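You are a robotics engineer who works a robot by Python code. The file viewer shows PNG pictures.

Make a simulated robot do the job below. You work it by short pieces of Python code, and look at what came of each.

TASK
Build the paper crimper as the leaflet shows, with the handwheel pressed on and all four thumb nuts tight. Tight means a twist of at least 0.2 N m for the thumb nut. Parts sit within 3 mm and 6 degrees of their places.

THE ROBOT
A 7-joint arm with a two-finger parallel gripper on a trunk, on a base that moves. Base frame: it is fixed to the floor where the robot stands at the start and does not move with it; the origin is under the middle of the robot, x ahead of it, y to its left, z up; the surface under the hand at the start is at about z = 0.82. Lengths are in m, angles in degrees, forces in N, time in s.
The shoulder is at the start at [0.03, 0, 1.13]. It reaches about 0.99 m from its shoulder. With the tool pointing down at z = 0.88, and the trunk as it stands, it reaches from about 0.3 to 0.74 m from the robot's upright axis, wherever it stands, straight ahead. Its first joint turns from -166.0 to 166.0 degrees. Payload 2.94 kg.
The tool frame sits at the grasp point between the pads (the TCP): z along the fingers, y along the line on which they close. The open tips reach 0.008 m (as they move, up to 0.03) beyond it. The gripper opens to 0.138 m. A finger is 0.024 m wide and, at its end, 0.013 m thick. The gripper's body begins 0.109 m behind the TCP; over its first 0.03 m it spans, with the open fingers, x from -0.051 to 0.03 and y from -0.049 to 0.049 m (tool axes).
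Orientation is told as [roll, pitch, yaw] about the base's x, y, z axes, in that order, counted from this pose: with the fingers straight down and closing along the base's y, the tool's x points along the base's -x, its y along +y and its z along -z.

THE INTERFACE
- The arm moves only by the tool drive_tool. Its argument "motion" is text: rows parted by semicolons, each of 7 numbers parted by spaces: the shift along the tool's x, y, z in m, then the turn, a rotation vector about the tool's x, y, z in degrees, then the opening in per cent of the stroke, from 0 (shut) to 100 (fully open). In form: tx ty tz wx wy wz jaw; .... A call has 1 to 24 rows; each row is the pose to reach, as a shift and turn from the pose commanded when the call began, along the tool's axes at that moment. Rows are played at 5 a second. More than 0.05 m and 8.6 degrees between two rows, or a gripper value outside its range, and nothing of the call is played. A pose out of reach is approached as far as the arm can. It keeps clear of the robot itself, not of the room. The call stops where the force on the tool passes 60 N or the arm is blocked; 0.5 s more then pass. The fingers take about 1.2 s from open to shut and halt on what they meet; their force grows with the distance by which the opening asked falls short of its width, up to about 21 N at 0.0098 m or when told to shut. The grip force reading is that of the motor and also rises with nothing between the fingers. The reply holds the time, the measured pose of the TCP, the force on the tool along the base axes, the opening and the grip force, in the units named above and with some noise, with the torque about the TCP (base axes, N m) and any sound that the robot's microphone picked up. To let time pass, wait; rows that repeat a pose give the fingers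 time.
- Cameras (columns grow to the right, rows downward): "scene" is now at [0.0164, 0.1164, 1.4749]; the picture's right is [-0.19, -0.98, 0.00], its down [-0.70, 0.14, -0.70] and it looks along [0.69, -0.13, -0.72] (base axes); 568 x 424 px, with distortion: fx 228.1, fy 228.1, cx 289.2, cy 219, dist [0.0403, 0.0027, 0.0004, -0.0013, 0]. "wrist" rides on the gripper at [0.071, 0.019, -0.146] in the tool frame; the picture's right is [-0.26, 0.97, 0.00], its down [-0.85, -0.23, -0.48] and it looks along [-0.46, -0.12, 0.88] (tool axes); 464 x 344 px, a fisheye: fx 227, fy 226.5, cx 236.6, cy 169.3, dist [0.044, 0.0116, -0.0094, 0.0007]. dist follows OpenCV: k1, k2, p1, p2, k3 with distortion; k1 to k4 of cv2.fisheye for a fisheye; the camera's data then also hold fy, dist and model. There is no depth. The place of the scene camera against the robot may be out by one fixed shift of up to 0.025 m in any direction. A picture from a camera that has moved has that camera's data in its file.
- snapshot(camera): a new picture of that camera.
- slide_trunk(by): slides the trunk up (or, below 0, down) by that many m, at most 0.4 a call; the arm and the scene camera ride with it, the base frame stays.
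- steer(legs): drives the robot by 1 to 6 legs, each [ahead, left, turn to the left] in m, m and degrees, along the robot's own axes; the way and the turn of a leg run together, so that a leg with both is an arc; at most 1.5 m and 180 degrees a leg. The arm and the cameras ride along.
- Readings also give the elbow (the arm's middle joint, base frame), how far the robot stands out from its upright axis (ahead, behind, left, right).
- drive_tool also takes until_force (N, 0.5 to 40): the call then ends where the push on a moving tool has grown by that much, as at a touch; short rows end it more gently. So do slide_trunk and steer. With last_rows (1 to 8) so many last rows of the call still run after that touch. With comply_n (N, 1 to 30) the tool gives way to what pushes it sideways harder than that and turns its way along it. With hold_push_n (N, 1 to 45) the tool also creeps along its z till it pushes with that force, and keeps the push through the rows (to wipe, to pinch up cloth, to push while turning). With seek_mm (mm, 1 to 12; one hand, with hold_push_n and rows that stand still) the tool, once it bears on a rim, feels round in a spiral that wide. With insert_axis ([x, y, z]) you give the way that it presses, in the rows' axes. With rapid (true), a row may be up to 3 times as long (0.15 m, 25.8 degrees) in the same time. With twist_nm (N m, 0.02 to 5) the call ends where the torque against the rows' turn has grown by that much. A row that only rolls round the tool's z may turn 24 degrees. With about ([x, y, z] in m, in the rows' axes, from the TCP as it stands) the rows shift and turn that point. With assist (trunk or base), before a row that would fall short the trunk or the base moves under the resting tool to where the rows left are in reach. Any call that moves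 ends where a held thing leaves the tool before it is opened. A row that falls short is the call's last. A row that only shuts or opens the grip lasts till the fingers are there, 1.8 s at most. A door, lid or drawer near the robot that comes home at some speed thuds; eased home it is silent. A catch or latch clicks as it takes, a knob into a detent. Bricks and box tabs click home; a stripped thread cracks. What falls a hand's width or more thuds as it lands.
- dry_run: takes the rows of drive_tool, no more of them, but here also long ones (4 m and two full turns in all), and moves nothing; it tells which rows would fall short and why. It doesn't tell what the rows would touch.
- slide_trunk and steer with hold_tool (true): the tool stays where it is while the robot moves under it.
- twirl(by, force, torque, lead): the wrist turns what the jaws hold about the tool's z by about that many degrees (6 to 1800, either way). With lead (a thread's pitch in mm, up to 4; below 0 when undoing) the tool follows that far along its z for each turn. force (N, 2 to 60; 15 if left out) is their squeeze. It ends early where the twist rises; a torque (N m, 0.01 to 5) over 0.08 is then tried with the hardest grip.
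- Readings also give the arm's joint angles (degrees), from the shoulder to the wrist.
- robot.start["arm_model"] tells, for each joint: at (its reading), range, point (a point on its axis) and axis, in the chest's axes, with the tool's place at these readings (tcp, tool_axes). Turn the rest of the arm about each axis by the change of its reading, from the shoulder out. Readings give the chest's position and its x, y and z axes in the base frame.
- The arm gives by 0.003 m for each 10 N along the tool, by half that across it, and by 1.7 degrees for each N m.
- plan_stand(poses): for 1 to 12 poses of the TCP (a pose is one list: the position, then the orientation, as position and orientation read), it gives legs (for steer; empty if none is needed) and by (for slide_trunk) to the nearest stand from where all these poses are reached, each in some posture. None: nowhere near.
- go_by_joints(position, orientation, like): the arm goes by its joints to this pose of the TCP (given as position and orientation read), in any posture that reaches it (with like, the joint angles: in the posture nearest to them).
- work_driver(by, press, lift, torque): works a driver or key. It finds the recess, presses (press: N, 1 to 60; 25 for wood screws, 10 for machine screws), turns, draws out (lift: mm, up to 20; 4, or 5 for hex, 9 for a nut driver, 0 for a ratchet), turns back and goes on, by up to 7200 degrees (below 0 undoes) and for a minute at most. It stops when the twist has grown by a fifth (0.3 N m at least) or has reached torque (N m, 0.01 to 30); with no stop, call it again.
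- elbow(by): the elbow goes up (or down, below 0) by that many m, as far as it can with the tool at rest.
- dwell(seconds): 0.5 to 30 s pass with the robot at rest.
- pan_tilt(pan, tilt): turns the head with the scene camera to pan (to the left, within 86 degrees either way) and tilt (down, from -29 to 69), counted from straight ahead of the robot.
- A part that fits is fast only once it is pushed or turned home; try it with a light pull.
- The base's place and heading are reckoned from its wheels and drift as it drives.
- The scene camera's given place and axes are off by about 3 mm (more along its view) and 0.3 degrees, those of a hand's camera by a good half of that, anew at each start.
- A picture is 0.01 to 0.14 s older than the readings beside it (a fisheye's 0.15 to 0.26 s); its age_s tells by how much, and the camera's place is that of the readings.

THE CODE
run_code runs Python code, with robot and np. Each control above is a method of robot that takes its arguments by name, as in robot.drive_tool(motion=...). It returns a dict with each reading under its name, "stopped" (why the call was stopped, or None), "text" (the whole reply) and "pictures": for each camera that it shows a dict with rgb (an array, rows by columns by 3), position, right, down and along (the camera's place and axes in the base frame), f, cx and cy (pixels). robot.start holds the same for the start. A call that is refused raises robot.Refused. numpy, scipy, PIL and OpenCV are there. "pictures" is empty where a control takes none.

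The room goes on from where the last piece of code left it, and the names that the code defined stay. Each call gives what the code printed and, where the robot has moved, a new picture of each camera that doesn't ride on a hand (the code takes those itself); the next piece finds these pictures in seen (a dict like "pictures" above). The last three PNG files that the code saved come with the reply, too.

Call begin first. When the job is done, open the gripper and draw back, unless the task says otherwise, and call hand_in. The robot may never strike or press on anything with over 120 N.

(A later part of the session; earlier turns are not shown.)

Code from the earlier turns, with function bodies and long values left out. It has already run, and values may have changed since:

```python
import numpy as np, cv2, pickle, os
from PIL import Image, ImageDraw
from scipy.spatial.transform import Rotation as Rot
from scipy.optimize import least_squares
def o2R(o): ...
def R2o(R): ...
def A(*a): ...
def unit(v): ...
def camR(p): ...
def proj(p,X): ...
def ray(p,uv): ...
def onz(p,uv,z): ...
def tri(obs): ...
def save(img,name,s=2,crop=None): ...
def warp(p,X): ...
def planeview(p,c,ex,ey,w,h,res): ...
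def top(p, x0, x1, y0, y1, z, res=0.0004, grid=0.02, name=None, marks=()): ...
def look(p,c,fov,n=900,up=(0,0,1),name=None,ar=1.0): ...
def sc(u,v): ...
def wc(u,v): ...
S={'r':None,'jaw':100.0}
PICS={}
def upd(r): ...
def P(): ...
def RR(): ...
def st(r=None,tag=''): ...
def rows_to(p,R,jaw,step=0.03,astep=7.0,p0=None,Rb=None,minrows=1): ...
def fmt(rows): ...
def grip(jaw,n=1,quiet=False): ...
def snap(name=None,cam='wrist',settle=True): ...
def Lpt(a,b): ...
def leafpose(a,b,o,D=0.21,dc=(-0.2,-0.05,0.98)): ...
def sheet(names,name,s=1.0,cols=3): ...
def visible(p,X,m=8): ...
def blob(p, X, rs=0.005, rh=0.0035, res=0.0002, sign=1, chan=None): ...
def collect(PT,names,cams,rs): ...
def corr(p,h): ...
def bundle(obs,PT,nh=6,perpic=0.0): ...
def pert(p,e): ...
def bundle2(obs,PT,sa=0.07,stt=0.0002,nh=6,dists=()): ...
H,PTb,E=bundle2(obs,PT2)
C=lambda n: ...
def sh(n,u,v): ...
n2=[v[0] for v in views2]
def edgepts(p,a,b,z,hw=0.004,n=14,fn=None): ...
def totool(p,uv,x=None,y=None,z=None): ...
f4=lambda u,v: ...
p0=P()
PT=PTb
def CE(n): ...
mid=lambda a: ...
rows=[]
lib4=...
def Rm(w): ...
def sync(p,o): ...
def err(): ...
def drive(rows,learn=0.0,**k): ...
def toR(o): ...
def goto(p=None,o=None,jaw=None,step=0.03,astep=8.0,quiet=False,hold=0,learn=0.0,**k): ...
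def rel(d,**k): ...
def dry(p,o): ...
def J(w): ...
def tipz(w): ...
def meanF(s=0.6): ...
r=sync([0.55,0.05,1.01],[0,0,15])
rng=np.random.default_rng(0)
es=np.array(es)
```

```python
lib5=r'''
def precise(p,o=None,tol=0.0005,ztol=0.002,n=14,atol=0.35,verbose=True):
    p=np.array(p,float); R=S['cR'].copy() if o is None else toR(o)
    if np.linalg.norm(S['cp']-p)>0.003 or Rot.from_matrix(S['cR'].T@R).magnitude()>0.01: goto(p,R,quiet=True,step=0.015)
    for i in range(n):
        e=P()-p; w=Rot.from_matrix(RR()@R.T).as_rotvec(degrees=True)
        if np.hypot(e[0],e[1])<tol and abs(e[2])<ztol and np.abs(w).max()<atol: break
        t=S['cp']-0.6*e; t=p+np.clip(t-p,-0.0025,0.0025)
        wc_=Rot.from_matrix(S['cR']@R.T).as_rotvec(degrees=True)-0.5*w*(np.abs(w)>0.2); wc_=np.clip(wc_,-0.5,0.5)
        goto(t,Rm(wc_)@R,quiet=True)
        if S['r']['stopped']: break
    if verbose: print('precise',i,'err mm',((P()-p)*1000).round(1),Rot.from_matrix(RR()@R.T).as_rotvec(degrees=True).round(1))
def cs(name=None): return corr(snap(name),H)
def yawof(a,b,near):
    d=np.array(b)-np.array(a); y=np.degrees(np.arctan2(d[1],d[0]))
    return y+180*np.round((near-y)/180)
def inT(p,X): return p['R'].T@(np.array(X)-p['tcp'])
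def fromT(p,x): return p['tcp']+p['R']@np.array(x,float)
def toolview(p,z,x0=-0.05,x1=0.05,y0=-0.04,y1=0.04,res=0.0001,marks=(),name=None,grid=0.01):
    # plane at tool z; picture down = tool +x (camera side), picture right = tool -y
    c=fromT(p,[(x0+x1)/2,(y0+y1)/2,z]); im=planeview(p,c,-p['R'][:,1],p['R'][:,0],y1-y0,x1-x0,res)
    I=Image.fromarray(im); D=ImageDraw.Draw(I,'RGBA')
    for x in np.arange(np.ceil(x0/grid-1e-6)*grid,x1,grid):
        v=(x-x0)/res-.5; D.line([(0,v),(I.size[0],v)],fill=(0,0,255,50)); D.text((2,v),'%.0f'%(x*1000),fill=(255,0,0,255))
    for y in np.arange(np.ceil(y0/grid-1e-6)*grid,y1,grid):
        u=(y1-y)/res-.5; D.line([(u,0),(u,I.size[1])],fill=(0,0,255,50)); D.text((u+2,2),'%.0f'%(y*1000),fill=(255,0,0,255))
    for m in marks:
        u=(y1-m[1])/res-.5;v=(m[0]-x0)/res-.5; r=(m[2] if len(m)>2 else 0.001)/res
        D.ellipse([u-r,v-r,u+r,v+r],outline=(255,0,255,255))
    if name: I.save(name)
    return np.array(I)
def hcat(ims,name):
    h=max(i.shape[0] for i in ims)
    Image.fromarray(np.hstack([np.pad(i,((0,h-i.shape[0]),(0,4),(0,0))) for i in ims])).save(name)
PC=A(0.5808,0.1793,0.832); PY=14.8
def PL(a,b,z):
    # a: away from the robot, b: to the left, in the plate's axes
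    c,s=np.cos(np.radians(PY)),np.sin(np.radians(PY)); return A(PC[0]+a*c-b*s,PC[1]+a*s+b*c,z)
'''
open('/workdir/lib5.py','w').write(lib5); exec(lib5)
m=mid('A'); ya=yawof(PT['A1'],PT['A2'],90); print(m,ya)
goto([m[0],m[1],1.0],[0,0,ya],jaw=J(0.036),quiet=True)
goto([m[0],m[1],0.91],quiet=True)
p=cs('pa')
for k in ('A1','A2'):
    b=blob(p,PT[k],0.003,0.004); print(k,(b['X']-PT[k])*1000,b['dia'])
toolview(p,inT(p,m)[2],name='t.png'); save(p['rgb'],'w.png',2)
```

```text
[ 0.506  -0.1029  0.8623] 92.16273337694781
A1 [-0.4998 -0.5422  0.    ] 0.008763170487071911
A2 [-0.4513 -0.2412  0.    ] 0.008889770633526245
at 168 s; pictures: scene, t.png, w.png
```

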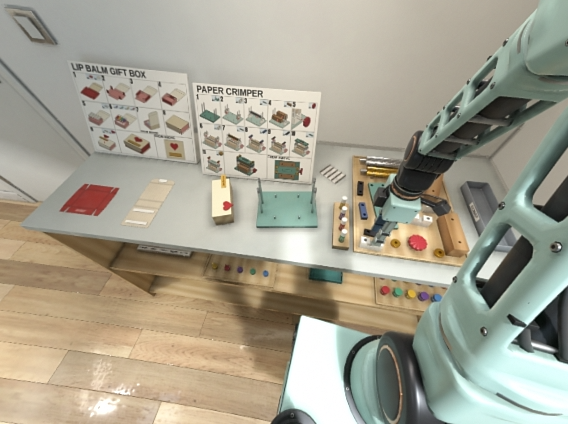

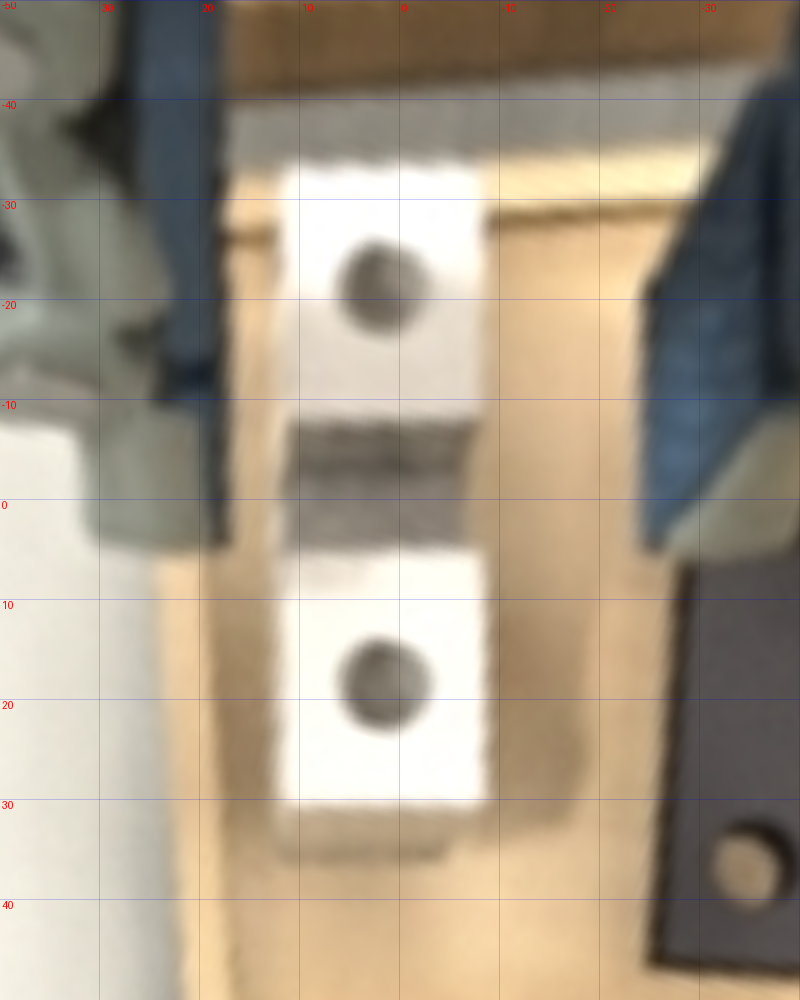

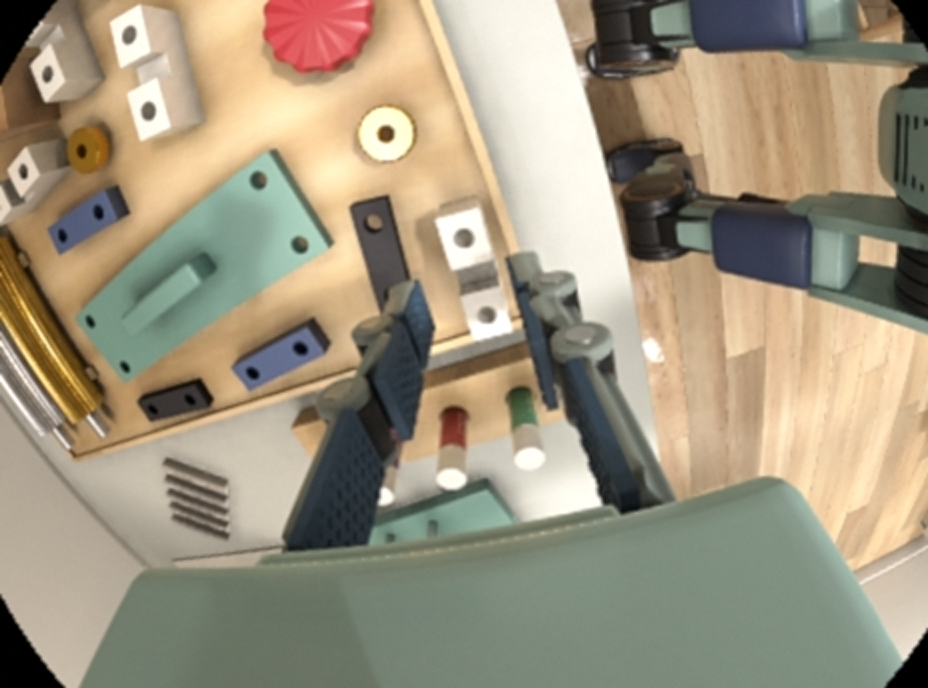

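```python
m=m+A(-0.0003,-0.0003,0)
goto([m[0],m[1],0.872],step=0.01,until_force=5)
precise([m[0],m[1],0.872],tol=0.0008,ztol=0.001)
r=grip(0,2)
zt=P()[2]-0.8623
print('block top in tool z',zt)
rel([0,0,0.03],step=0.01)
p=cs('ha')
for x in (0.02,-0.02):
    b=blob(p,fromT(p,[x,0,zt]),0.003,0.004); print(inT(p,b['X'])*1000,b['dia'])
toolview(p,zt,name='t.png'); 
```

```text
t 169.9 p [0.5066, -0.1042, 0.873] o [-0.1, -0.1, 92.0] F [0.0, 0.1, 1.4] T [0.04, -0.02, 0.03] w 0.036 g 0.0 stop: None
precise 1 err mm [ 0.1  0.3 -0.1] [ 0.1 -0.1 -0.2]
grip t 171.2 p [0.5057, -0.1028, 0.872] o [-0.1, -0.1, 92.0] F [-0.5, 0.5, 0.7] T [-0.01, -0.03, -0.01] w 0.0201 g 20.6 stop: None
   > mean force: [-0.06, -0.03, -0.09]
block top in tool z 0.009700000000000042
 t 172.4 p [0.5066, -0.1034, 0.9018] o [-0.1, -0.1, 92.0] F [0.5, -0.6, -1.0] T [-0.03, 0.0, 0.03] w 0.0201 g 20.8 stop: None
[19.8566 -0.1811  9.7006] 0.00932094692615382
[-19.5544  -0.2623   9.6997] 0.009395377938180802
at 173 s; pictures: scene, t.png
```

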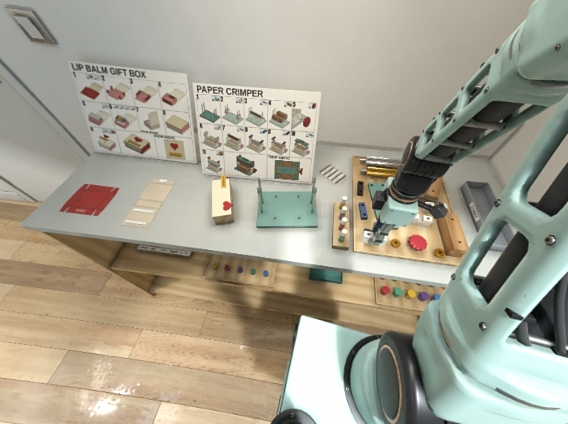

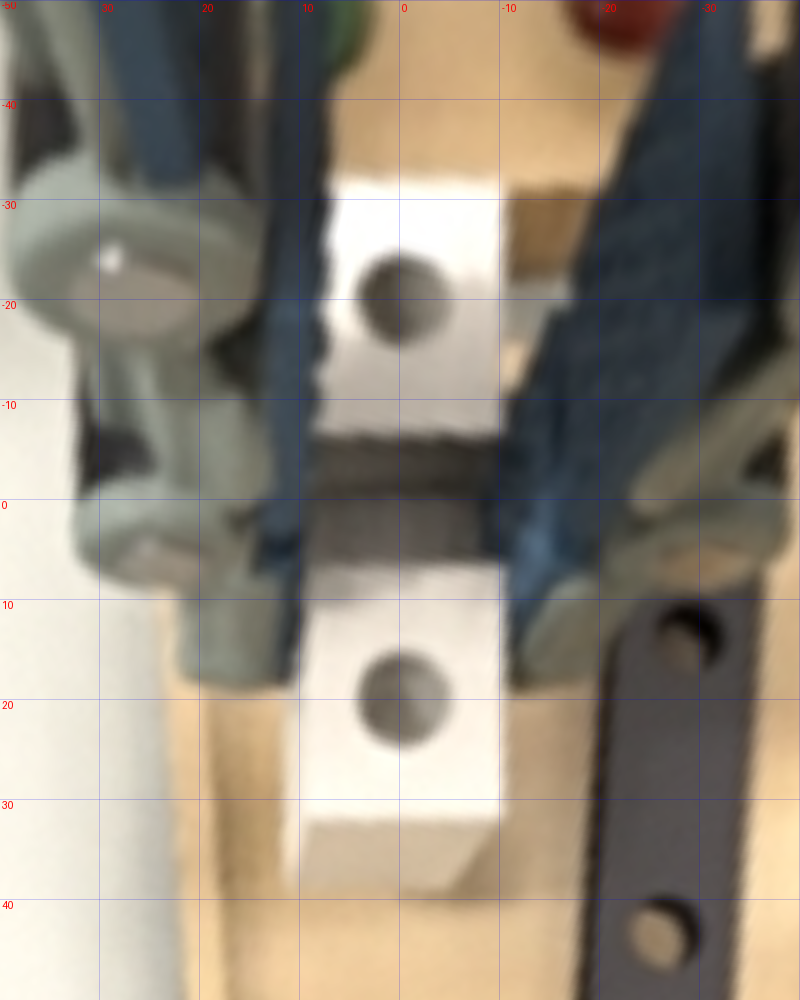

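```python
goto([m[0],m[1],1.035],quiet=True)
t=PL(0,0.085,1.035)
goto(t,[0,0,PY],quiet=True)
precise(PL(0,0.085,1.008),[0,0,PY])
p=cs('pa2')
def overlay(p,segs,name=None,c=None,fov=40,n=900,pts=()):
    # draws 3D polylines on a rectified zoom; up in the picture = away from the camera side
    d=unit(np.array(c)-p['position']); up=-p['R'][:,0]; ex=unit(np.cross(d,up)); ey=np.cross(d,ex)
    w=2*np.tan(np.radians(fov/2)); im=planeview(p,p['position']+d,ex,ey,w,w,w/n)
    I=Image.fromarray(im); D=ImageDraw.Draw(I,'RGBA')
    def pr(X):
        v=np.array(X)-p['position']; v=v/(v@d); return ((v@ex+w/2)/w*n-.5,(v@ey+w/2)/w*n-.5)
    for s in segs: D.line([pr(X) for X in s],fill=(255,0,255,160),width=1)
    if name: I.save(name)
    return np.array(I)
def circ(c,r,ax=(0,0,1),n=24):
    ax=unit(ax); a=unit(np.cross(ax,[1,0,0.01] if abs(ax[0])<0.9 else [0,1,0])); b=np.cross(ax,a)
    return [np.array(c)+r*(np.cos(t)*a+np.sin(t)*b) for t in np.linspace(0,2*np.pi,n+1)]
def rodsegs(p):
    segs=[]
    for a in(-0.02,0.02):
        for b in(-0.085,0.085):
            t=PL(a,b,0.9555); f=PL(a,b,0.832); s=unit(np.cross(t-p['position'],[0,0,1]))*0.003
            segs+=[circ(t,0.003),[t+s,f+s],[t-s,f-s]]
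    for a in(-0.046,0.046):
        for b in(-0.04,0.04): segs+=[circ(PL(a,b,0.850),0.002),circ(PL(a,b,0.832),0.0025)]
    segs.append([PL(a,b,0.832) for a,b in[(-.075,-.1),(.075,-.1),(.075,.1),(-.075,.1),(-.075,-.1)]])
    return segs
overlay(p,rodsegs(p),'t.png',PL(-0.01,0.075,0.93),40);
```

```text
precise 8 err mm [-0.1  0.1 -0.7] [-0.1 -0.  -0.1]
at 182 s; pictures: scene, t.png
```

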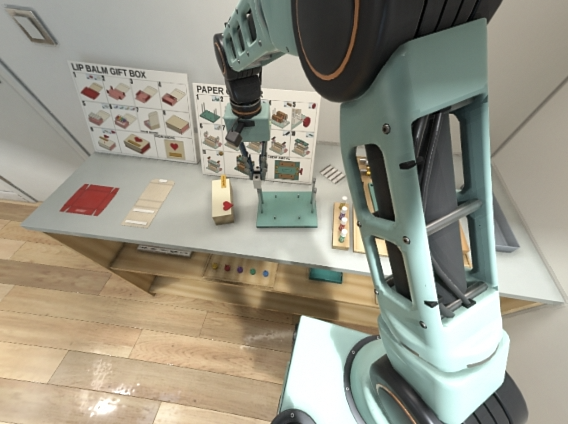

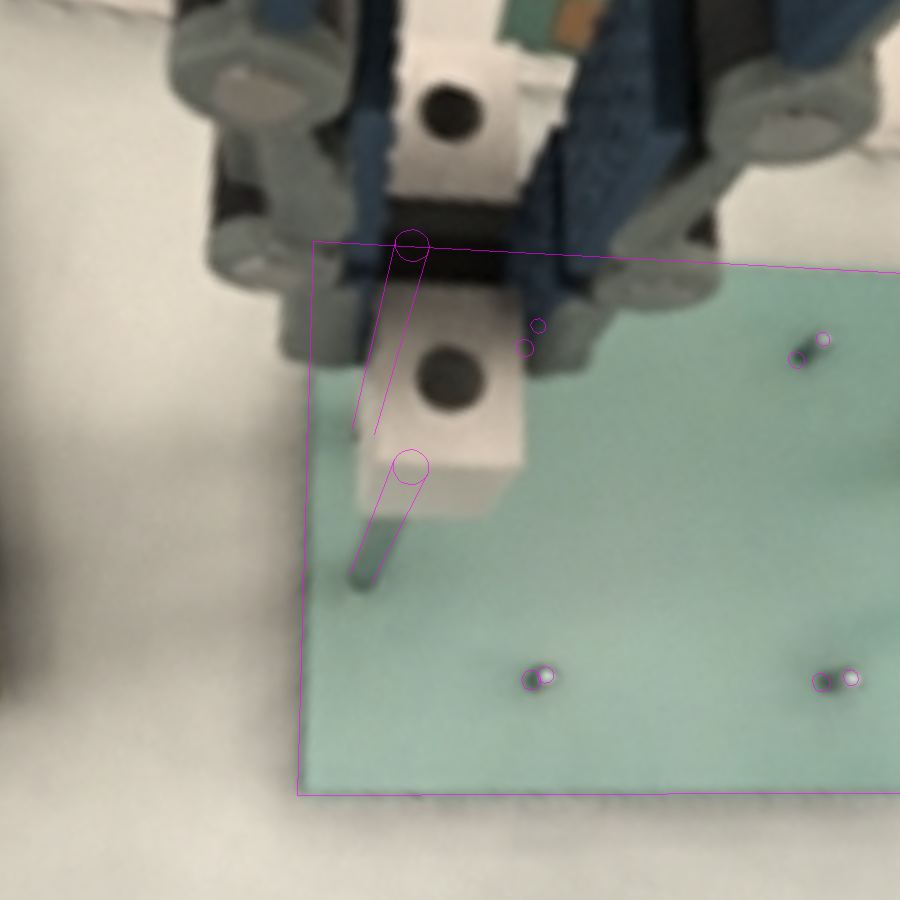

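```python
precise(PL(0,0.085,1.0035),[0,0,PY],ztol=0.001,tol=0.0006)
r=rel([0,0,-0.012],step=0.002,until_force=4)
p=cs(); overlay(p,rodsegs(p),'t.png',PL(-0.01,0.075,0.93),40,600);
```

```text
precise 4 err mm [ 0.4 -0.3  0.4] [-0.1 -0.  -0.1]
 t 186.4 p [0.5594, 0.2628, 0.9907] o [-0.1, -0.1, 14.8] F [-0.8, 1.3, -1.0] T [0.05, 0.02, 0.03] w 0.0201 g 21.4 stop: None
at 187 s; pictures: scene, t.png
```

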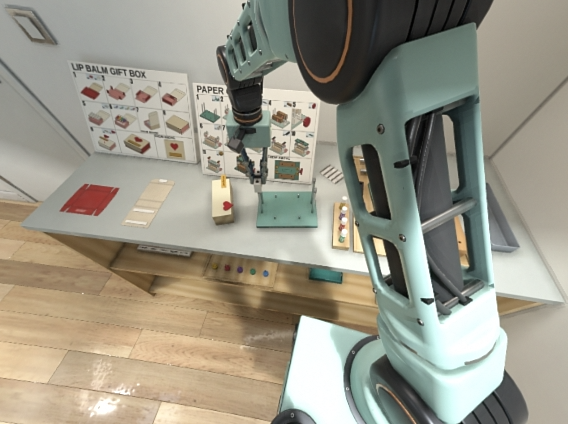

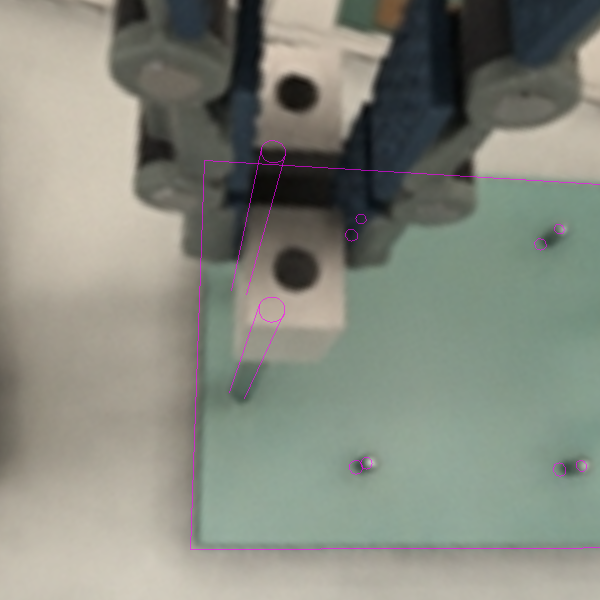

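```python
r=goto(PL(0,0.085,0.94),step=0.005,until_force=6)
if not r['stopped']: r=goto(PL(0,0.085,0.885),step=0.005,until_force=6)
if not r['stopped']: r=goto(PL(0,0.085,0.872),step=0.001,until_force=4)
print(meanF())
p=cs(); overlay(p,rodsegs(p),'t.png',PL(-0.01,0.075,0.87),50,700);
```

```text
t 188.3 p [0.5582, 0.262, 0.9793] o [-0.1, -0.1, 14.6] F [0.4, 1.0, 0.4] T [0.03, 0.01, 0.05] w 0.0201 g 20.6 stop: stopped in row 4: the force on the tool changed by as much as was asked; the commanded pose now lies on the row's line, as far along as the tool got
[-0.25  1.98  0.23]
at 189 s; pictures: scene, t.png
```

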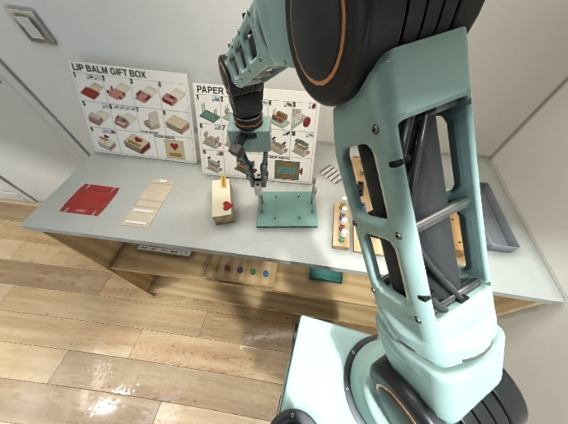

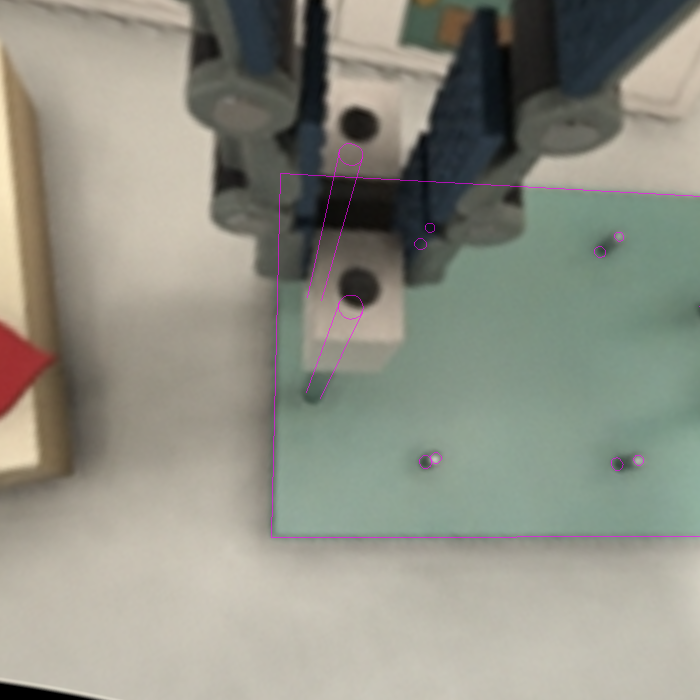

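```python
for z in (0.965,0.95,0.93,0.91,0.885):
    r=goto(PL(0,0.085,z),step=0.005,until_force=10)
    print(meanF(),err()[0])
    if r['stopped']: break
p=cs(); overlay(p,rodsegs(p),'t.png',PL(-0.01,0.075,0.87),60,700);
```

```text
t 190.5 p [0.5583, 0.2618, 0.9792] o [0.2, 0.0, 14.8] F [-1.6, 2.7, 0.3] T [0.07, 0.09, -0.01] w 0.0201 g 20.9 stop: stopped in row 3: the force on the tool changed by as much as was asked; the commanded pose now lies on the row's line, as far along as the tool got
[-0.8   2.3   1.01] [-0.573   0.4017 -0.0031]
at 192 s; pictures: scene, t.png
```

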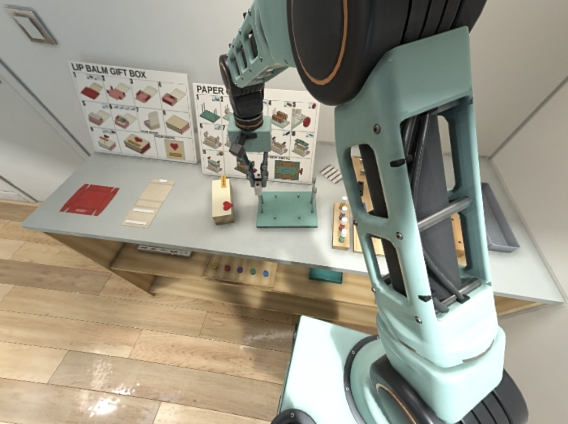

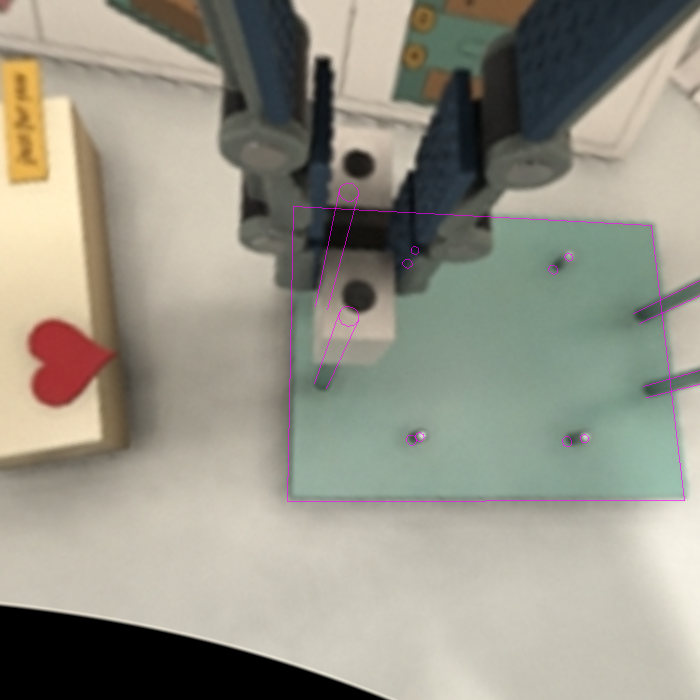

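```python
def toPL(X):
    c,s=np.cos(np.radians(PY)),np.sin(np.radians(PY)); d=np.array(X)[:2]-PC[:2]
    return A(d[0]*c+d[1]*s,-d[0]*s+d[1]*c)
def vPL(F):
    c,s=np.cos(np.radians(PY)),np.sin(np.radians(PY)); return A(F[0]*c+F[1]*s,-F[0]*s+F[1]*c,F[2])
for da,db in [(0,0),(0,1),(0,2),(0,3),(0,4),(0,1.5),(1.5,1.5),(2.5,1.5),(-1.5,1.5),(-2.5,1.5),(0,1.5)]:
    goto(PL(da/1000,0.085+db/1000,0.983),quiet=True)
    F=meanF(0.8); print(da,db,((toPL(P())-A(0,0.085))*1000).round(1),P()[2],vPL(F).round(1),S['r']['wrist_torque'],S['r']['orientation'])
    if np.abs(F).max()>8: break
```

```text
0 0 [ 0.8 -0.7] 0.9817 [-0.   2.9 -1. ] [0.07, 0.02, -0.01] [0.2, 0.0, 14.8]
0 1 [ 1.3 -0.6] 0.9827 [-1.8  0.9 -1.3] [0.0, 0.08, 0.01] [0.1, 0.1, 14.8]
0 2 [0.1 0.2] 0.9827 [-1.1 -0.4 -0.6] [-0.02, 0.02, 0.01] [0.1, -0.1, 14.8]
0 3 [0.9 2.8] 0.983 [-0.5 -1.2 -0.2] [-0.04, 0.02, 0.0] [0.0, -0.1, 14.8]
0 4 [0.9 3. ] 0.983 [-0.7 -3.7 -0.2] [-0.15, -0.02, 0.06] [-0.2, -0.1, 14.9]
0 1.5 [-0.9  1.7] 0.9835 [-0.2 -0.1 -0.3] [-0.01, 0.04, 0.01] [0.2, -0.1, 14.8]
1.5 1.5 [-0.6  1.8] 0.9834 [-4.3 -0.8 -0. ] [-0.03, 0.14, -0.03] [0.1, 0.2, 14.7]
2.5 1.5 [-0.6  1.9] 0.9834 [-4.5 -0.4 -0.2] [0.0, 0.13, 0.0] [0.1, 0.2, 14.7]
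-1.5 1.5 [-1.3  0.9] 0.9827 [ 0.5 -0.3 -0.8] [0.0, -0.01, 0.01] [0.1, -0.2, 14.8]
-2.5 1.5 [-1.3  0.9] 0.9827 [ 0.6 -0.1 -0.3] [0.01, 0.0, 0.0] [0.1, -0.2, 14.8]
0 1.5 [-1.3  1.4] 0.9826 [-0.   0.3 -0.8] [-0.01, -0.05, -0.03] [0.1, -0.1, 14.8]
at 205 s; pictures: scene
```

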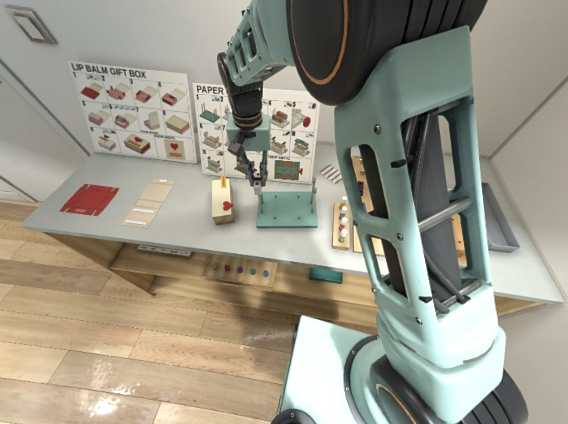

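```python
for z in (0.97,0.95,0.93,0.91,0.885):
    r=goto(PL(-0.0012,0.0868,z),step=0.004,until_force=7,quiet=True)
    F=meanF(); print(z,((toPL(P())-A(0,0.085))*1000).round(1),P()[2],vPL(F).round(1))
    if r['stopped']: break
p=cs(); overlay(p,rodsegs(p),'t.png',PL(-0.01,0.075,0.87),60,700);
```

```text
0.97 [-1.3  1.1] 0.9693 [-0.1  0.2 -0.3]
0.95 [-0.5  0.8] 0.9497 [-0.  -0.4 -0.1]
0.93 [-1.3  0.8] 0.9299 [-0.1  0.3 -0.6]
0.91 [-1.3  2.5] 0.9095 [-0.5  0.1 -0.7]
0.885 [-1.3  1.9] 0.8861 [ 0.1  0.2 -0.6]
at 216 s; pictures: scene, t.png
```

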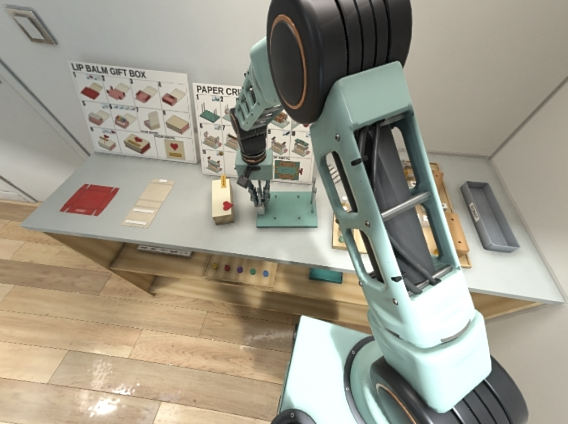

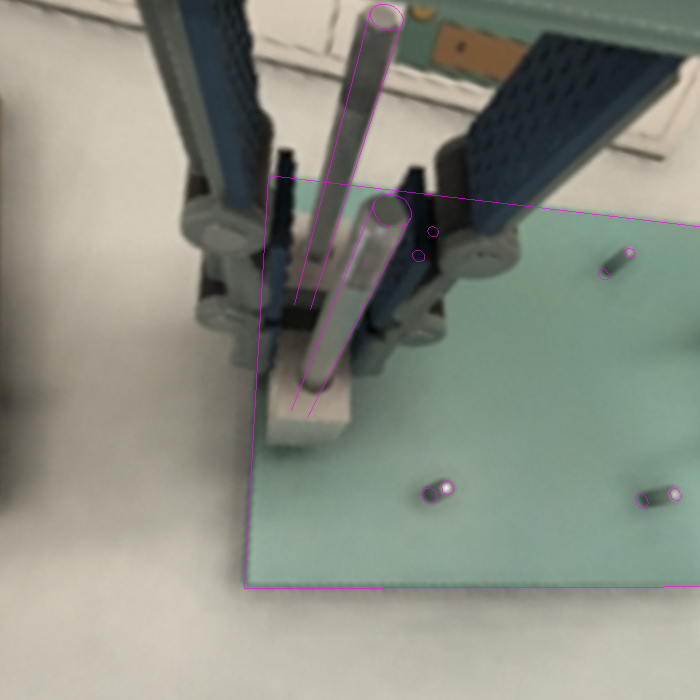

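```python
r=goto(PL(-0.0012,0.0868,0.872),step=0.001,until_force=4)
print(meanF(),P())
p_seat=cs('seatA')
grip(J(0.034),2)
goto(PL(-0.0012,0.0868,1.0),step=0.02)
goto(PL(0.03,0.06,1.0),quiet=True)
p=cs('e1'); overlay(p,rodsegs(p),'t.png',PL(-0.0,0.06,0.87),50,900);
```

```text
t 218.8 p [0.5571, 0.2625, 0.879] o [0.1, -0.1, 14.8] F [0.7, 0.1, 0.9] T [0.0, -0.01, -0.03] w 0.0201 g 21.1 stop: stopped in row 9: the force on the tool changed by as much as was asked; the commanded pose now lies on the row's line, as far along as the tool got
[0.39 0.35 0.07] [0.5571 0.2625 0.879 ]
grip t 220.7 p [0.557, 0.2625, 0.879] o [0.1, -0.1, 14.8] F [-0.1, 0.5, -0.6] T [0.0, -0.01, -0.02] w 0.0335 g 0.1 stop: None
   > mean force: [0.19, -0.14, 0.23]
 t 222.6 p [0.5587, 0.264, 1.001] o [0.1, -0.1, 14.8] F [0.0, 0.4, -0.6] T [-0.02, -0.01, 0.01] w 0.0335 g 0.1 stop: None
at 224 s; pictures: scene, t.png
```

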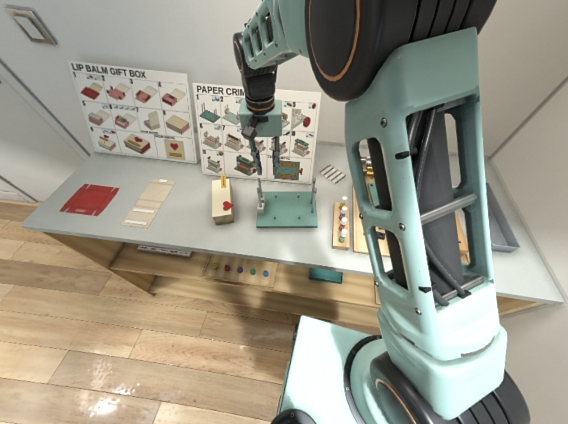

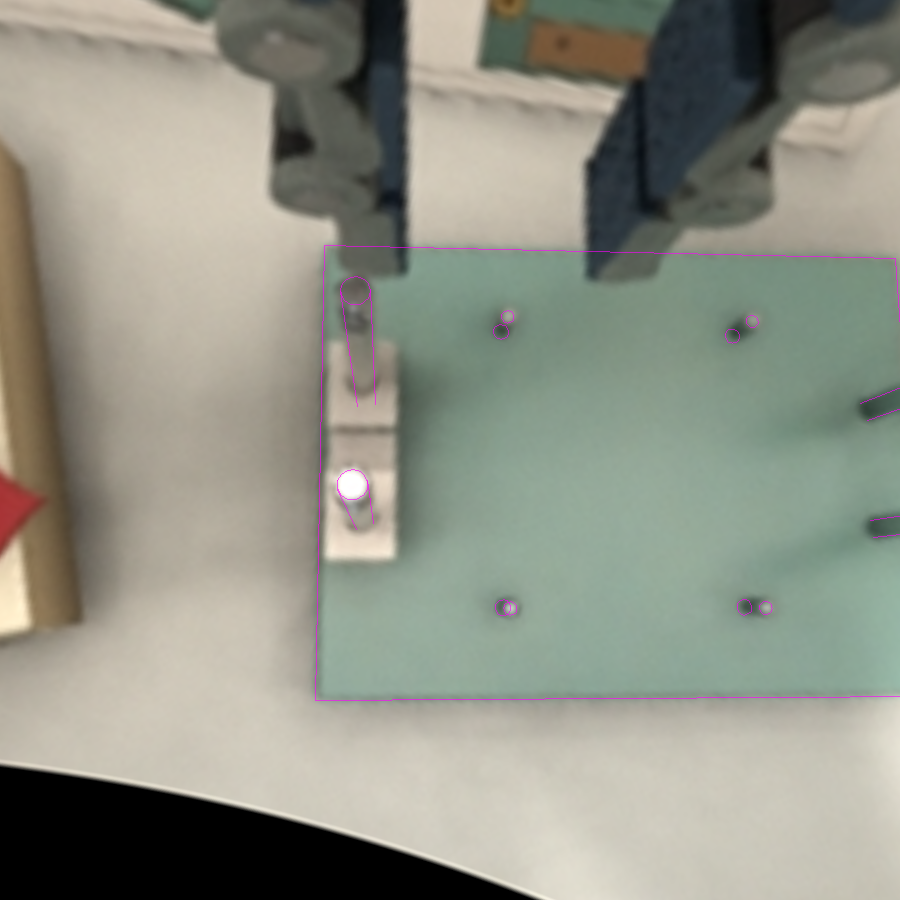

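```python
def plview(p,a0,a1,b0,b1,z,res=0.0004):
    c,s=np.cos(np.radians(PY)),np.sin(np.radians(PY))
    return planeview(p,PL((a0+a1)/2,(b0+b1)/2,z),A(s,-c,0),A(-c,-s,0),b1-b0,a1-a0,res)
def shift(i0,i1,res):
    g0=cv2.GaussianBlur(i0.astype(np.float32).mean(2),(0,0),1.5); g1=cv2.GaussianBlur(i1.astype(np.float32).mean(2),(0,0),1.5)
    W=np.eye(2,3,dtype=np.float32)
    cc,W=cv2.findTransformECC(g0,g1,W,cv2.MOTION_TRANSLATION,(3,100,1e-6),None,1)
    return A(-W[1,2],-W[0,2])*res   # apparent shift of the scene in a,b
ref=None; out=[]
for da,db in [(0,0)]+[(i*0.7,0) for i in (1,2,3,4,3,2,1,0,-1,-2,-3)]+[(0,i*0.7) for i in (0,1,2,3,4,3,2,1,0,-1,-2,-3)]:
    goto(PL(0.02+da/1000,0.0+db/1000,1.0),quiet=True)
    p=cs(); im=plview(p,-0.09,-0.03,-0.12,0.055,0.832)
    if ref is None: ref=im
    s=shift(ref,im,0.0004)*1000; rd=(toPL(P())-A(0.02,0))*1000
    w=err()[1]
    out.append(np.r_[da,db,rd,-s,rd-s,(P()[2]-1)*1000,w])
out=np.array(out); print('cmd a b | read a b | true-read | true a b | z | rot'); print(out.round(1))
print('sd true-read',out[:,4:6].std(0),'sd true-cmd',(out[:,6:8]-out[:,:2]).std(0),'sd read-cmd',(out[:,2:4]-out[:,:2]).std(0))
```

```text
cmd a b | read a b | true-read | true a b | z | rot
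[[ 0.   0.  -0.2  0.3  0.   0.  -0.2  0.3  0.1  0.1 -0.2  0. ]
 [ 0.7  0.   0.9  1.2 -0.9  1.2 -0.   2.4 -0.8  0.1 -0.2  0. ]
 [ 1.4  0.   0.9  0.2  1.5 -0.5  2.5 -0.4 -0.4  0.1 -0.2  0. ]
 [ 2.1  0.   2.4 -0.1  0.4 -1.2  2.8 -1.3 -0.4  0.1 -0.2  0. ]
 [ 2.8  0.   3.5  0.9 -0.7 -1.3  2.8 -0.3 -0.1  0.1 -0.2  0. ]
 [ 2.1  0.   3.5  1.  -0.7 -1.3  2.8 -0.2 -0.1  0.1 -0.2  0. ]
 [ 1.4  0.   1.6  1.   0.3  0.1  1.9  1.1 -1.1  0.1 -0.2  0. ]
 [ 0.7  0.   1.2 -0.5  0.6  0.2  1.8 -0.3  0.   0.1 -0.2  0. ]
 [ 0.   0.   0.3  0.9 -1.2  0.6 -0.9  1.6  0.2  0.1 -0.2  0. ]
 [-0.7  0.  -0.3 -0.3 -0.4 -0.1 -0.7 -0.4 -0.1  0.1 -0.2  0. ]
 [-1.4  0.  -1.6 -1.1  1.   0.4 -0.6 -0.8  0.   0.1 -0.2  0. ]
 [-2.1  0.  -1.4 -0.5  0.1 -0.  -1.3 -0.5 -0.2  0.1 -0.2  0. ]
 [ 0.   0.   1.1  0.2  0.8  0.8  1.9  1.1  0.2  0.1 -0.2  0. ]
 [ 0.   0.7  0.2  0.7  1.1  0.7  1.4  1.3  0.9  0.1 -0.2  0. ]
 [ 0.   1.4 -0.5  1.5  0.3 -0.8 -0.2  0.6  1.1  0.1 -0.2  0. ]
 [ 0.   2.1 -0.5  1.4  0.3 -0.8 -0.2  0.6  1.1  0.1 -0.2  0. ]
 [ 0.   2.8 -0.2  3.6 -0.9 -1.4 -1.1  2.1 -0.5  0.1 -0.2  0. ]
 [ 0.   2.1 -0.1  1.7  0.7  0.5  0.6  2.2  2.2  0.1 -0.2  0. ]
 [ 0.   1.4 -0.1  1.7  0.7  0.6  0.6  2.3  2.2  0.1 -0.2  0. ]
 [ 0.   0.7 -0.9  0.  -0.4  0.2 -1.3  0.2  1.7  0.1 -0.2  0. ]
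 [ 0.   0.   1.5 -0.6  0.3 -0.4  1.8 -1.   1.5  0.1 -0.2  0. ]
 [ 0.  -0.7  1.5 -0.6  0.3 -0.4  1.7 -1.   1.6  0.1 -0.2  0. ]
 [ 0.  -1.4  1.2 -1.2  0.6 -0.3  1.8 -1.4  1.   0.1 -0.2  0. ]
 [ 0.  -2.1 -0.3 -2.7  0.5  0.6  0.1 -2.1  0.2  0.1 -0.2  0. ]]
sd true-read [0.6891 0.7216] sd true-cmd [0.9075 0.9046] sd read-cmd [0.6592 0.6442]
at 247 s; pictures: scene
```

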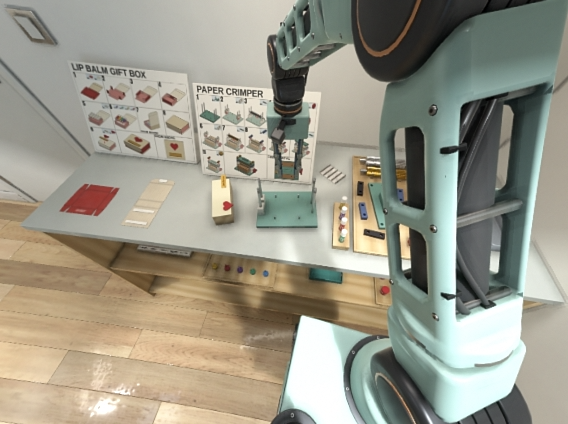

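```python
lib6=r'''
def toPL(X):
    c,s=np.cos(np.radians(PY)),np.sin(np.radians(PY)); d=np.array(X)[:2]-PC[:2]
    return A(d[0]*c+d[1]*s,-d[0]*s+d[1]*c)
def vPL(F):
    c,s=np.cos(np.radians(PY)),np.sin(np.radians(PY)); return A(F[0]*c+F[1]*s,-F[0]*s+F[1]*c,F[2])
def vW(a,b,z=0): return PL(a,b,z)-PL(0,0,0)
def plate_edges(p,hw=0.006):
    cam=toPL(p['position']); out=[]
    for (nx,ny,half,L) in [(-1,0,0.075,0.1),(1,0,0.075,0.1),(0,1,0.1,0.075),(0,-1,0.1,0.075)]:
        z=0.832 if cam@A(nx,ny)<half else 0.82
        for s in np.arange(-L+0.008,L-0.007,0.006):
            ab=A(nx*half-ny*s,ny*half+nx*s); c=PL(ab[0],ab[1],z)
            u,v=proj(p,c)[0]
            if not(6<u<458 and 6<v<270) or np.hypot(u-236,v-169)>235: continue
            im=planeview(p,c,vW(nx,ny),vW(-ny,nx),2*hw,0.005,0.0002).astype(float).mean(0)
            lum=im.mean(1); g=(im[:,1]-im[:,0]); gn=g/(lum+5)
            gi=gn[:10].mean(); go=gn[-10:].mean()
            if not(gi>0.10 and go<0.03 and go>-0.15 and lum[-10:].mean()>70 and lum[:10].mean()>45): continue
            if gn[:10].std()>0.03 or gn[-10:].std()>0.03: continue
            a_,b_=g[:10].mean(),g[-10:].mean()
            e=np.clip((g-b_)/(a_-b_),-0.2,1.2).sum()*0.0002-hw
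            out.append((ab[0],ab[1],nx,ny,e))
    return np.array(out)
def locate(p,verbose=False):
    M=plate_edges(p)
    if len(M)<6: return None
    t=toPL(p['tcp'])
    def f(x):
        da=x[0]-x[2]*(M[:,1]-t[1])+x[3]*(M[:,0]-t[0]); db=x[1]+x[2]*(M[:,0]-t[0])+x[3]*(M[:,1]-t[1])
        return np.r_[(da*M[:,2]+db*M[:,3]+x[4]-M[:,4])/0.0003,x[0]/0.003,x[1]/0.003,x[2]/0.005,x[3]/0.004,(x[4]-EB)/0.0001]
    s=least_squares(f,np.zeros(5),loss='soft_l1',x_scale=0.001)
    if verbose: print('n',[int(((M[:,2]==a)&(M[:,3]==b)).sum()) for a,b in[(-1,0),(1,0),(0,1),(0,-1)]],'shift mm',(s.x[:2]*1000).round(2),'yaw',np.degrees(s.x[2]).round(2),'scale',s.x[3].round(4),'bias',(s.x[4]*1000).round(2),'rms',(np.sqrt((s.fun[:len(M)]**2).mean())*0.3).round(2))
    return s.x
EB=0.0
'''
open('/workdir/lib6.py','w').write(lib6); exec(lib6)
for n in n2+['pa2','seatA','e1']:
    print(n,end=' '); x=locate(C(n),True)
# rods against the same pictures
for n in n2+['e1']:
    p=C(n); x=locate(p)
    if x is None: continue
    t=toPL(p['tcp'])
    for a,b in[(-.02,.085),(.02,.085),(-.02,-.085),(.02,-.085)]:
        X=PL(a,b,0.9555)
        if not visible(p,X): continue
        bl=blob(p,X,0.002,0.003,0.0001,sign=-1)
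        if bl and warp(p,bl['X'][None,None,:])[0,0].mean()>235:
            d=toPL(bl['X'])-A(a,b); pr=A(x[0]-x[2]*(b-t[1]),x[1]+x[2]*(a-t[0]))
            print(n,a,b,'raw',(d*1000).round(1),'after',((d-pr)*1000).round(1),'cam',((toPL(p['position'])-A(a,b))*1000).round(0))
```

```text
d1 n [31, 31, 19, 19] shift mm [-0.23 -0.23] yaw 0.04 scale 0.0049 bias 0.01 rms 0.21
d2 n [31, 27, 20, 22] shift mm [0.58 0.09] yaw 0.04 scale 0.0042 bias -0.08 rms 0.21
d3 n [31, 31, 23, 19] shift mm [-0.27 -1.44] yaw 0.02 scale 0.0017 bias 0.0 rms 0.18
d4 n [31, 31, 20, 22] shift mm [-0.37 -0.05] yaw -0.01 scale 0.0022 bias 0.06 rms 0.23
d5 n [31, 29, 19, 23] shift mm [ 1.5  -0.08] yaw 0.09 scale -0.0016 bias 0.15 rms 0.24
d6 n [31, 31, 11, 19] shift mm [ 0.48 -0.27] yaw 0.07 scale 0.0027 bias 0.02 rms 0.17
d7 n [26, 27, 0, 19] shift mm [-0.21  0.49] yaw 0.18 scale 0.0027 bias 0.02 rms 0.16
d8 n [25, 31, 17, 17] shift mm [ 0.34 -0.1 ] yaw -0.1 scale 0.0361 bias -3.38 rms 0.24
d9 n [31, 30, 20, 23] shift mm [1.29 1.08] yaw 0.09 scale -0.0024 bias -0.47 rms 0.19
pa2 n [31, 13, 18, 20] shift mm [-0.34 -0.15] yaw 0.16 scale 0.004 bias -0.02 rms 0.18
seatA n [31, 16, 7, 20] shift mm [ 0.04 -0.25] yaw 0.12 scale 0.0079 bias -0.01 rms 0.23
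e1 n [31, 23, 5, 19] shift mm [0.3  0.19] yaw 0.15 scale 0.0047 bias -0.03 rms 0.21
d1 -0.02 0.085 raw [-0.2 -0. ] after [0.1 0.2] cam [-35. -82.]
d1 -0.02 -0.085 raw [-0.1 -0.2] after [0.1 0.1] cam [-35.  88.]
d2 -0.02 -0.085 raw [0.6 0.7] after [0.  0.6] cam [-24.   6.]
d3 -0.02 0.085 raw [-0.3 -1. ] after [-0.   0.4] cam [-19.  19.]
d4 -0.02 -0.085 raw [-0.4  0.3] after [0.  0.3] cam [-23.  42.]
d4 0.02 -0.085 raw [-0.5  0.3] after [-0.1  0.4] cam [-63.  42.]
d6 -0.02 0.085 raw [ 0.7 -0.4] after [ 0.3 -0.1] cam [  9. -18.]
d6 0.02 0.085 raw [ 0.6 -0.2] after [0.2 0. ] cam [-31. -18.]
d7 0.02 -0.085 raw [0.1 0.5] after [ 0.3 -0.1] cam [-32.  79.]
e1 -0.02 0.085 raw [0.3 0.5] after [0.  0.4] cam [-21.  -7.]
at 247 s; pictures: none, as the robot has not moved
```

```python
PY=14.87
lib6=lib6.replace("z=0.832 if","z=0.833 if"); exec(lib6)
ims=[]
for n in ['pa2','seatA']:
    p=C(n); ims.append(toolview(p,0.0097,-0.045,0.05,-0.025,0.025,marks=[(0.02,0,0.0045),(-0.02,0,0.0045)]))
    x=locate(p,True); print(n,(toPL(p['tcp'])-x[:2]-A(0,0.085))*1000)
p=C('e1'); x=locate(p,True)
im=Image.fromarray(plview(p,-0.045+x[0],0.045+x[0],0.065+x[1],0.105+x[1],0.869,0.0001)); D=ImageDraw.Draw(im)
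D.rectangle([100,130,300,770],outline=(255,0,255))
hcat(ims+[np.array(im)],'t.png')
```

```text
n [31, 13, 18, 20] shift mm [-0.4 -0.1] yaw 0.1 scale 0.0018 bias -0.02 rms 0.19
pa2 [0.2979 0.0732]
n [31, 16, 7, 20] shift mm [-0.15 -0.24] yaw 0.04 scale 0.0039 bias -0.04 rms 0.24
seatA [-1.4035  1.7307]
n [31, 23, 6, 19] shift mm [0.2  0.26] yaw 0.09 scale 0.0024 bias -0.06 rms 0.24
at 247 s; pictures: t.png
```

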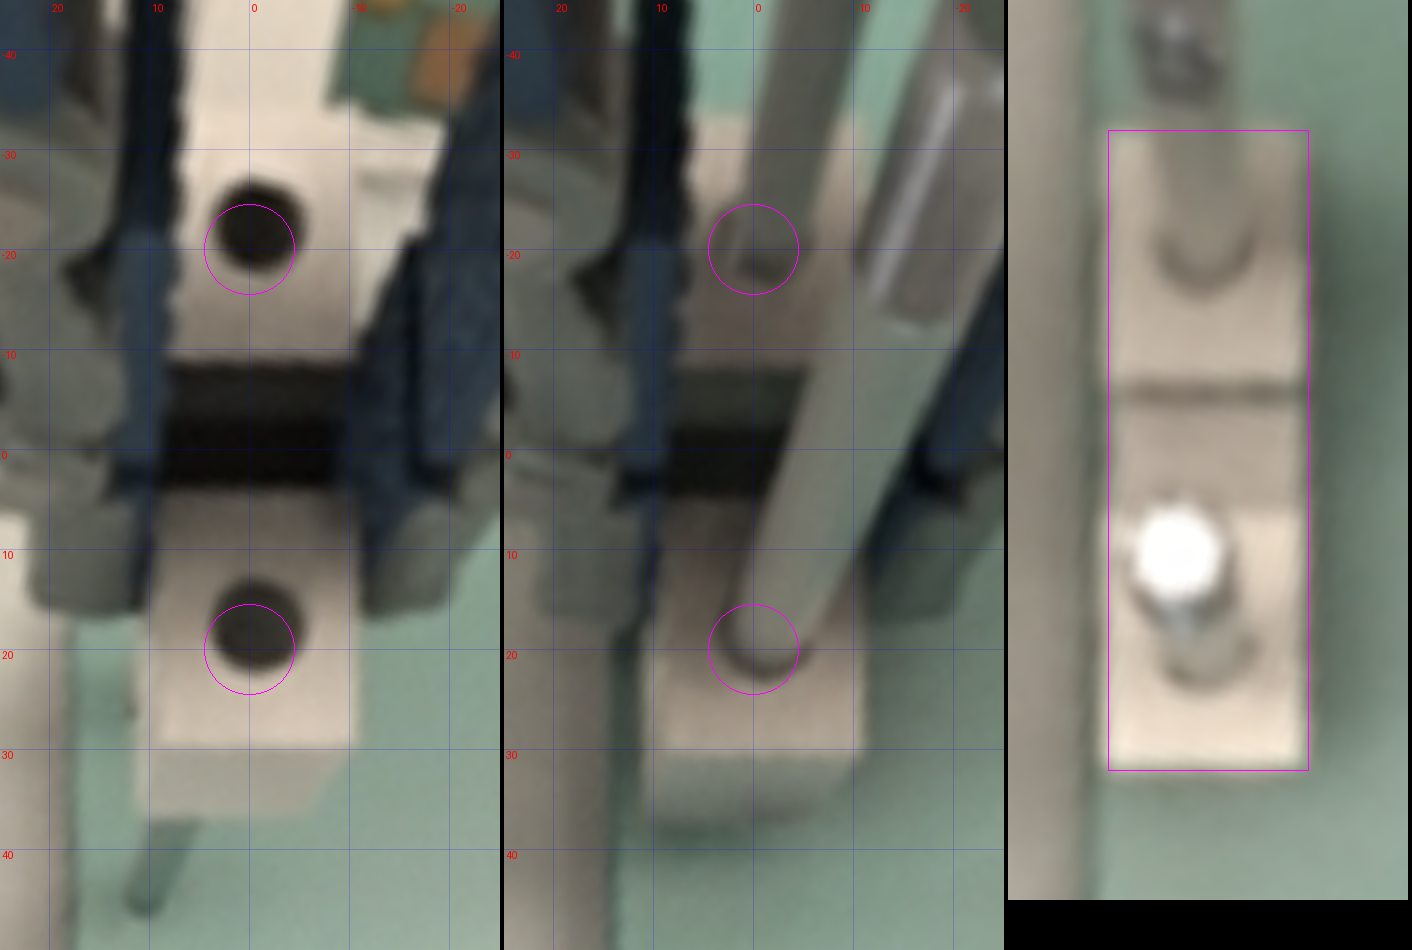

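```python
for n in ['c1','c5','c7','c9','d1','d4','d6','g18','pa','ha','pa2','seatA','e1']:
    p=PICS[n]; Rc=p['R'].T@camR(p)
    if n=='c1': Rc0=Rc
    print(n,(inT(p,p['position'])*1000).round(2),Rot.from_matrix(Rc@Rc0.T).as_rotvec(degrees=True).round(2))
hcat([cv2.resize(PICS[n]['rgb'][100:300,170:330],None,fx=3,fy=3,interpolation=cv2.INTER_CUBIC) for n in ['ha','pa2','seatA']],'t.png')
```

```text
c1 [  70.83   18.43 -145.97] [0. 0. 0.]
c5 [  71.34   18.76 -145.97] [0.1  0.05 0.08]
c7 [  71.83   20.87 -145.27] [ 0.15 -0.05  0.01]
c9 [  69.64   19.11 -147.31] [-0.02  0.13  0.05]
d1 [  71.23   16.94 -147.72] [ 0.1   0.06 -0.07]
d4 [  72.47   19.18 -145.17] [0.25 0.05 0.12]
d6 [  69.13   18.12 -145.14] [ 0.21 -0.06  0.02]
g18 [  72.42   19.2  -146.94] [0.13 0.07 0.07]
pa [  71.83   18.57 -146.86] [ 0.22 -0.11  0.03]
ha [  72.23   18.69 -146.36] [ 0.11 -0.07 -0.05]
pa2 [  69.58   19.03 -147.53] [0.29 0.17 0.01]
seatA [  70.28   18.68 -146.59] [0.25 0.04 0.13]
e1 [  70.67   17.79 -146.07] [ 0.21 -0.08  0.01]
at 247 s; pictures: t.png
```

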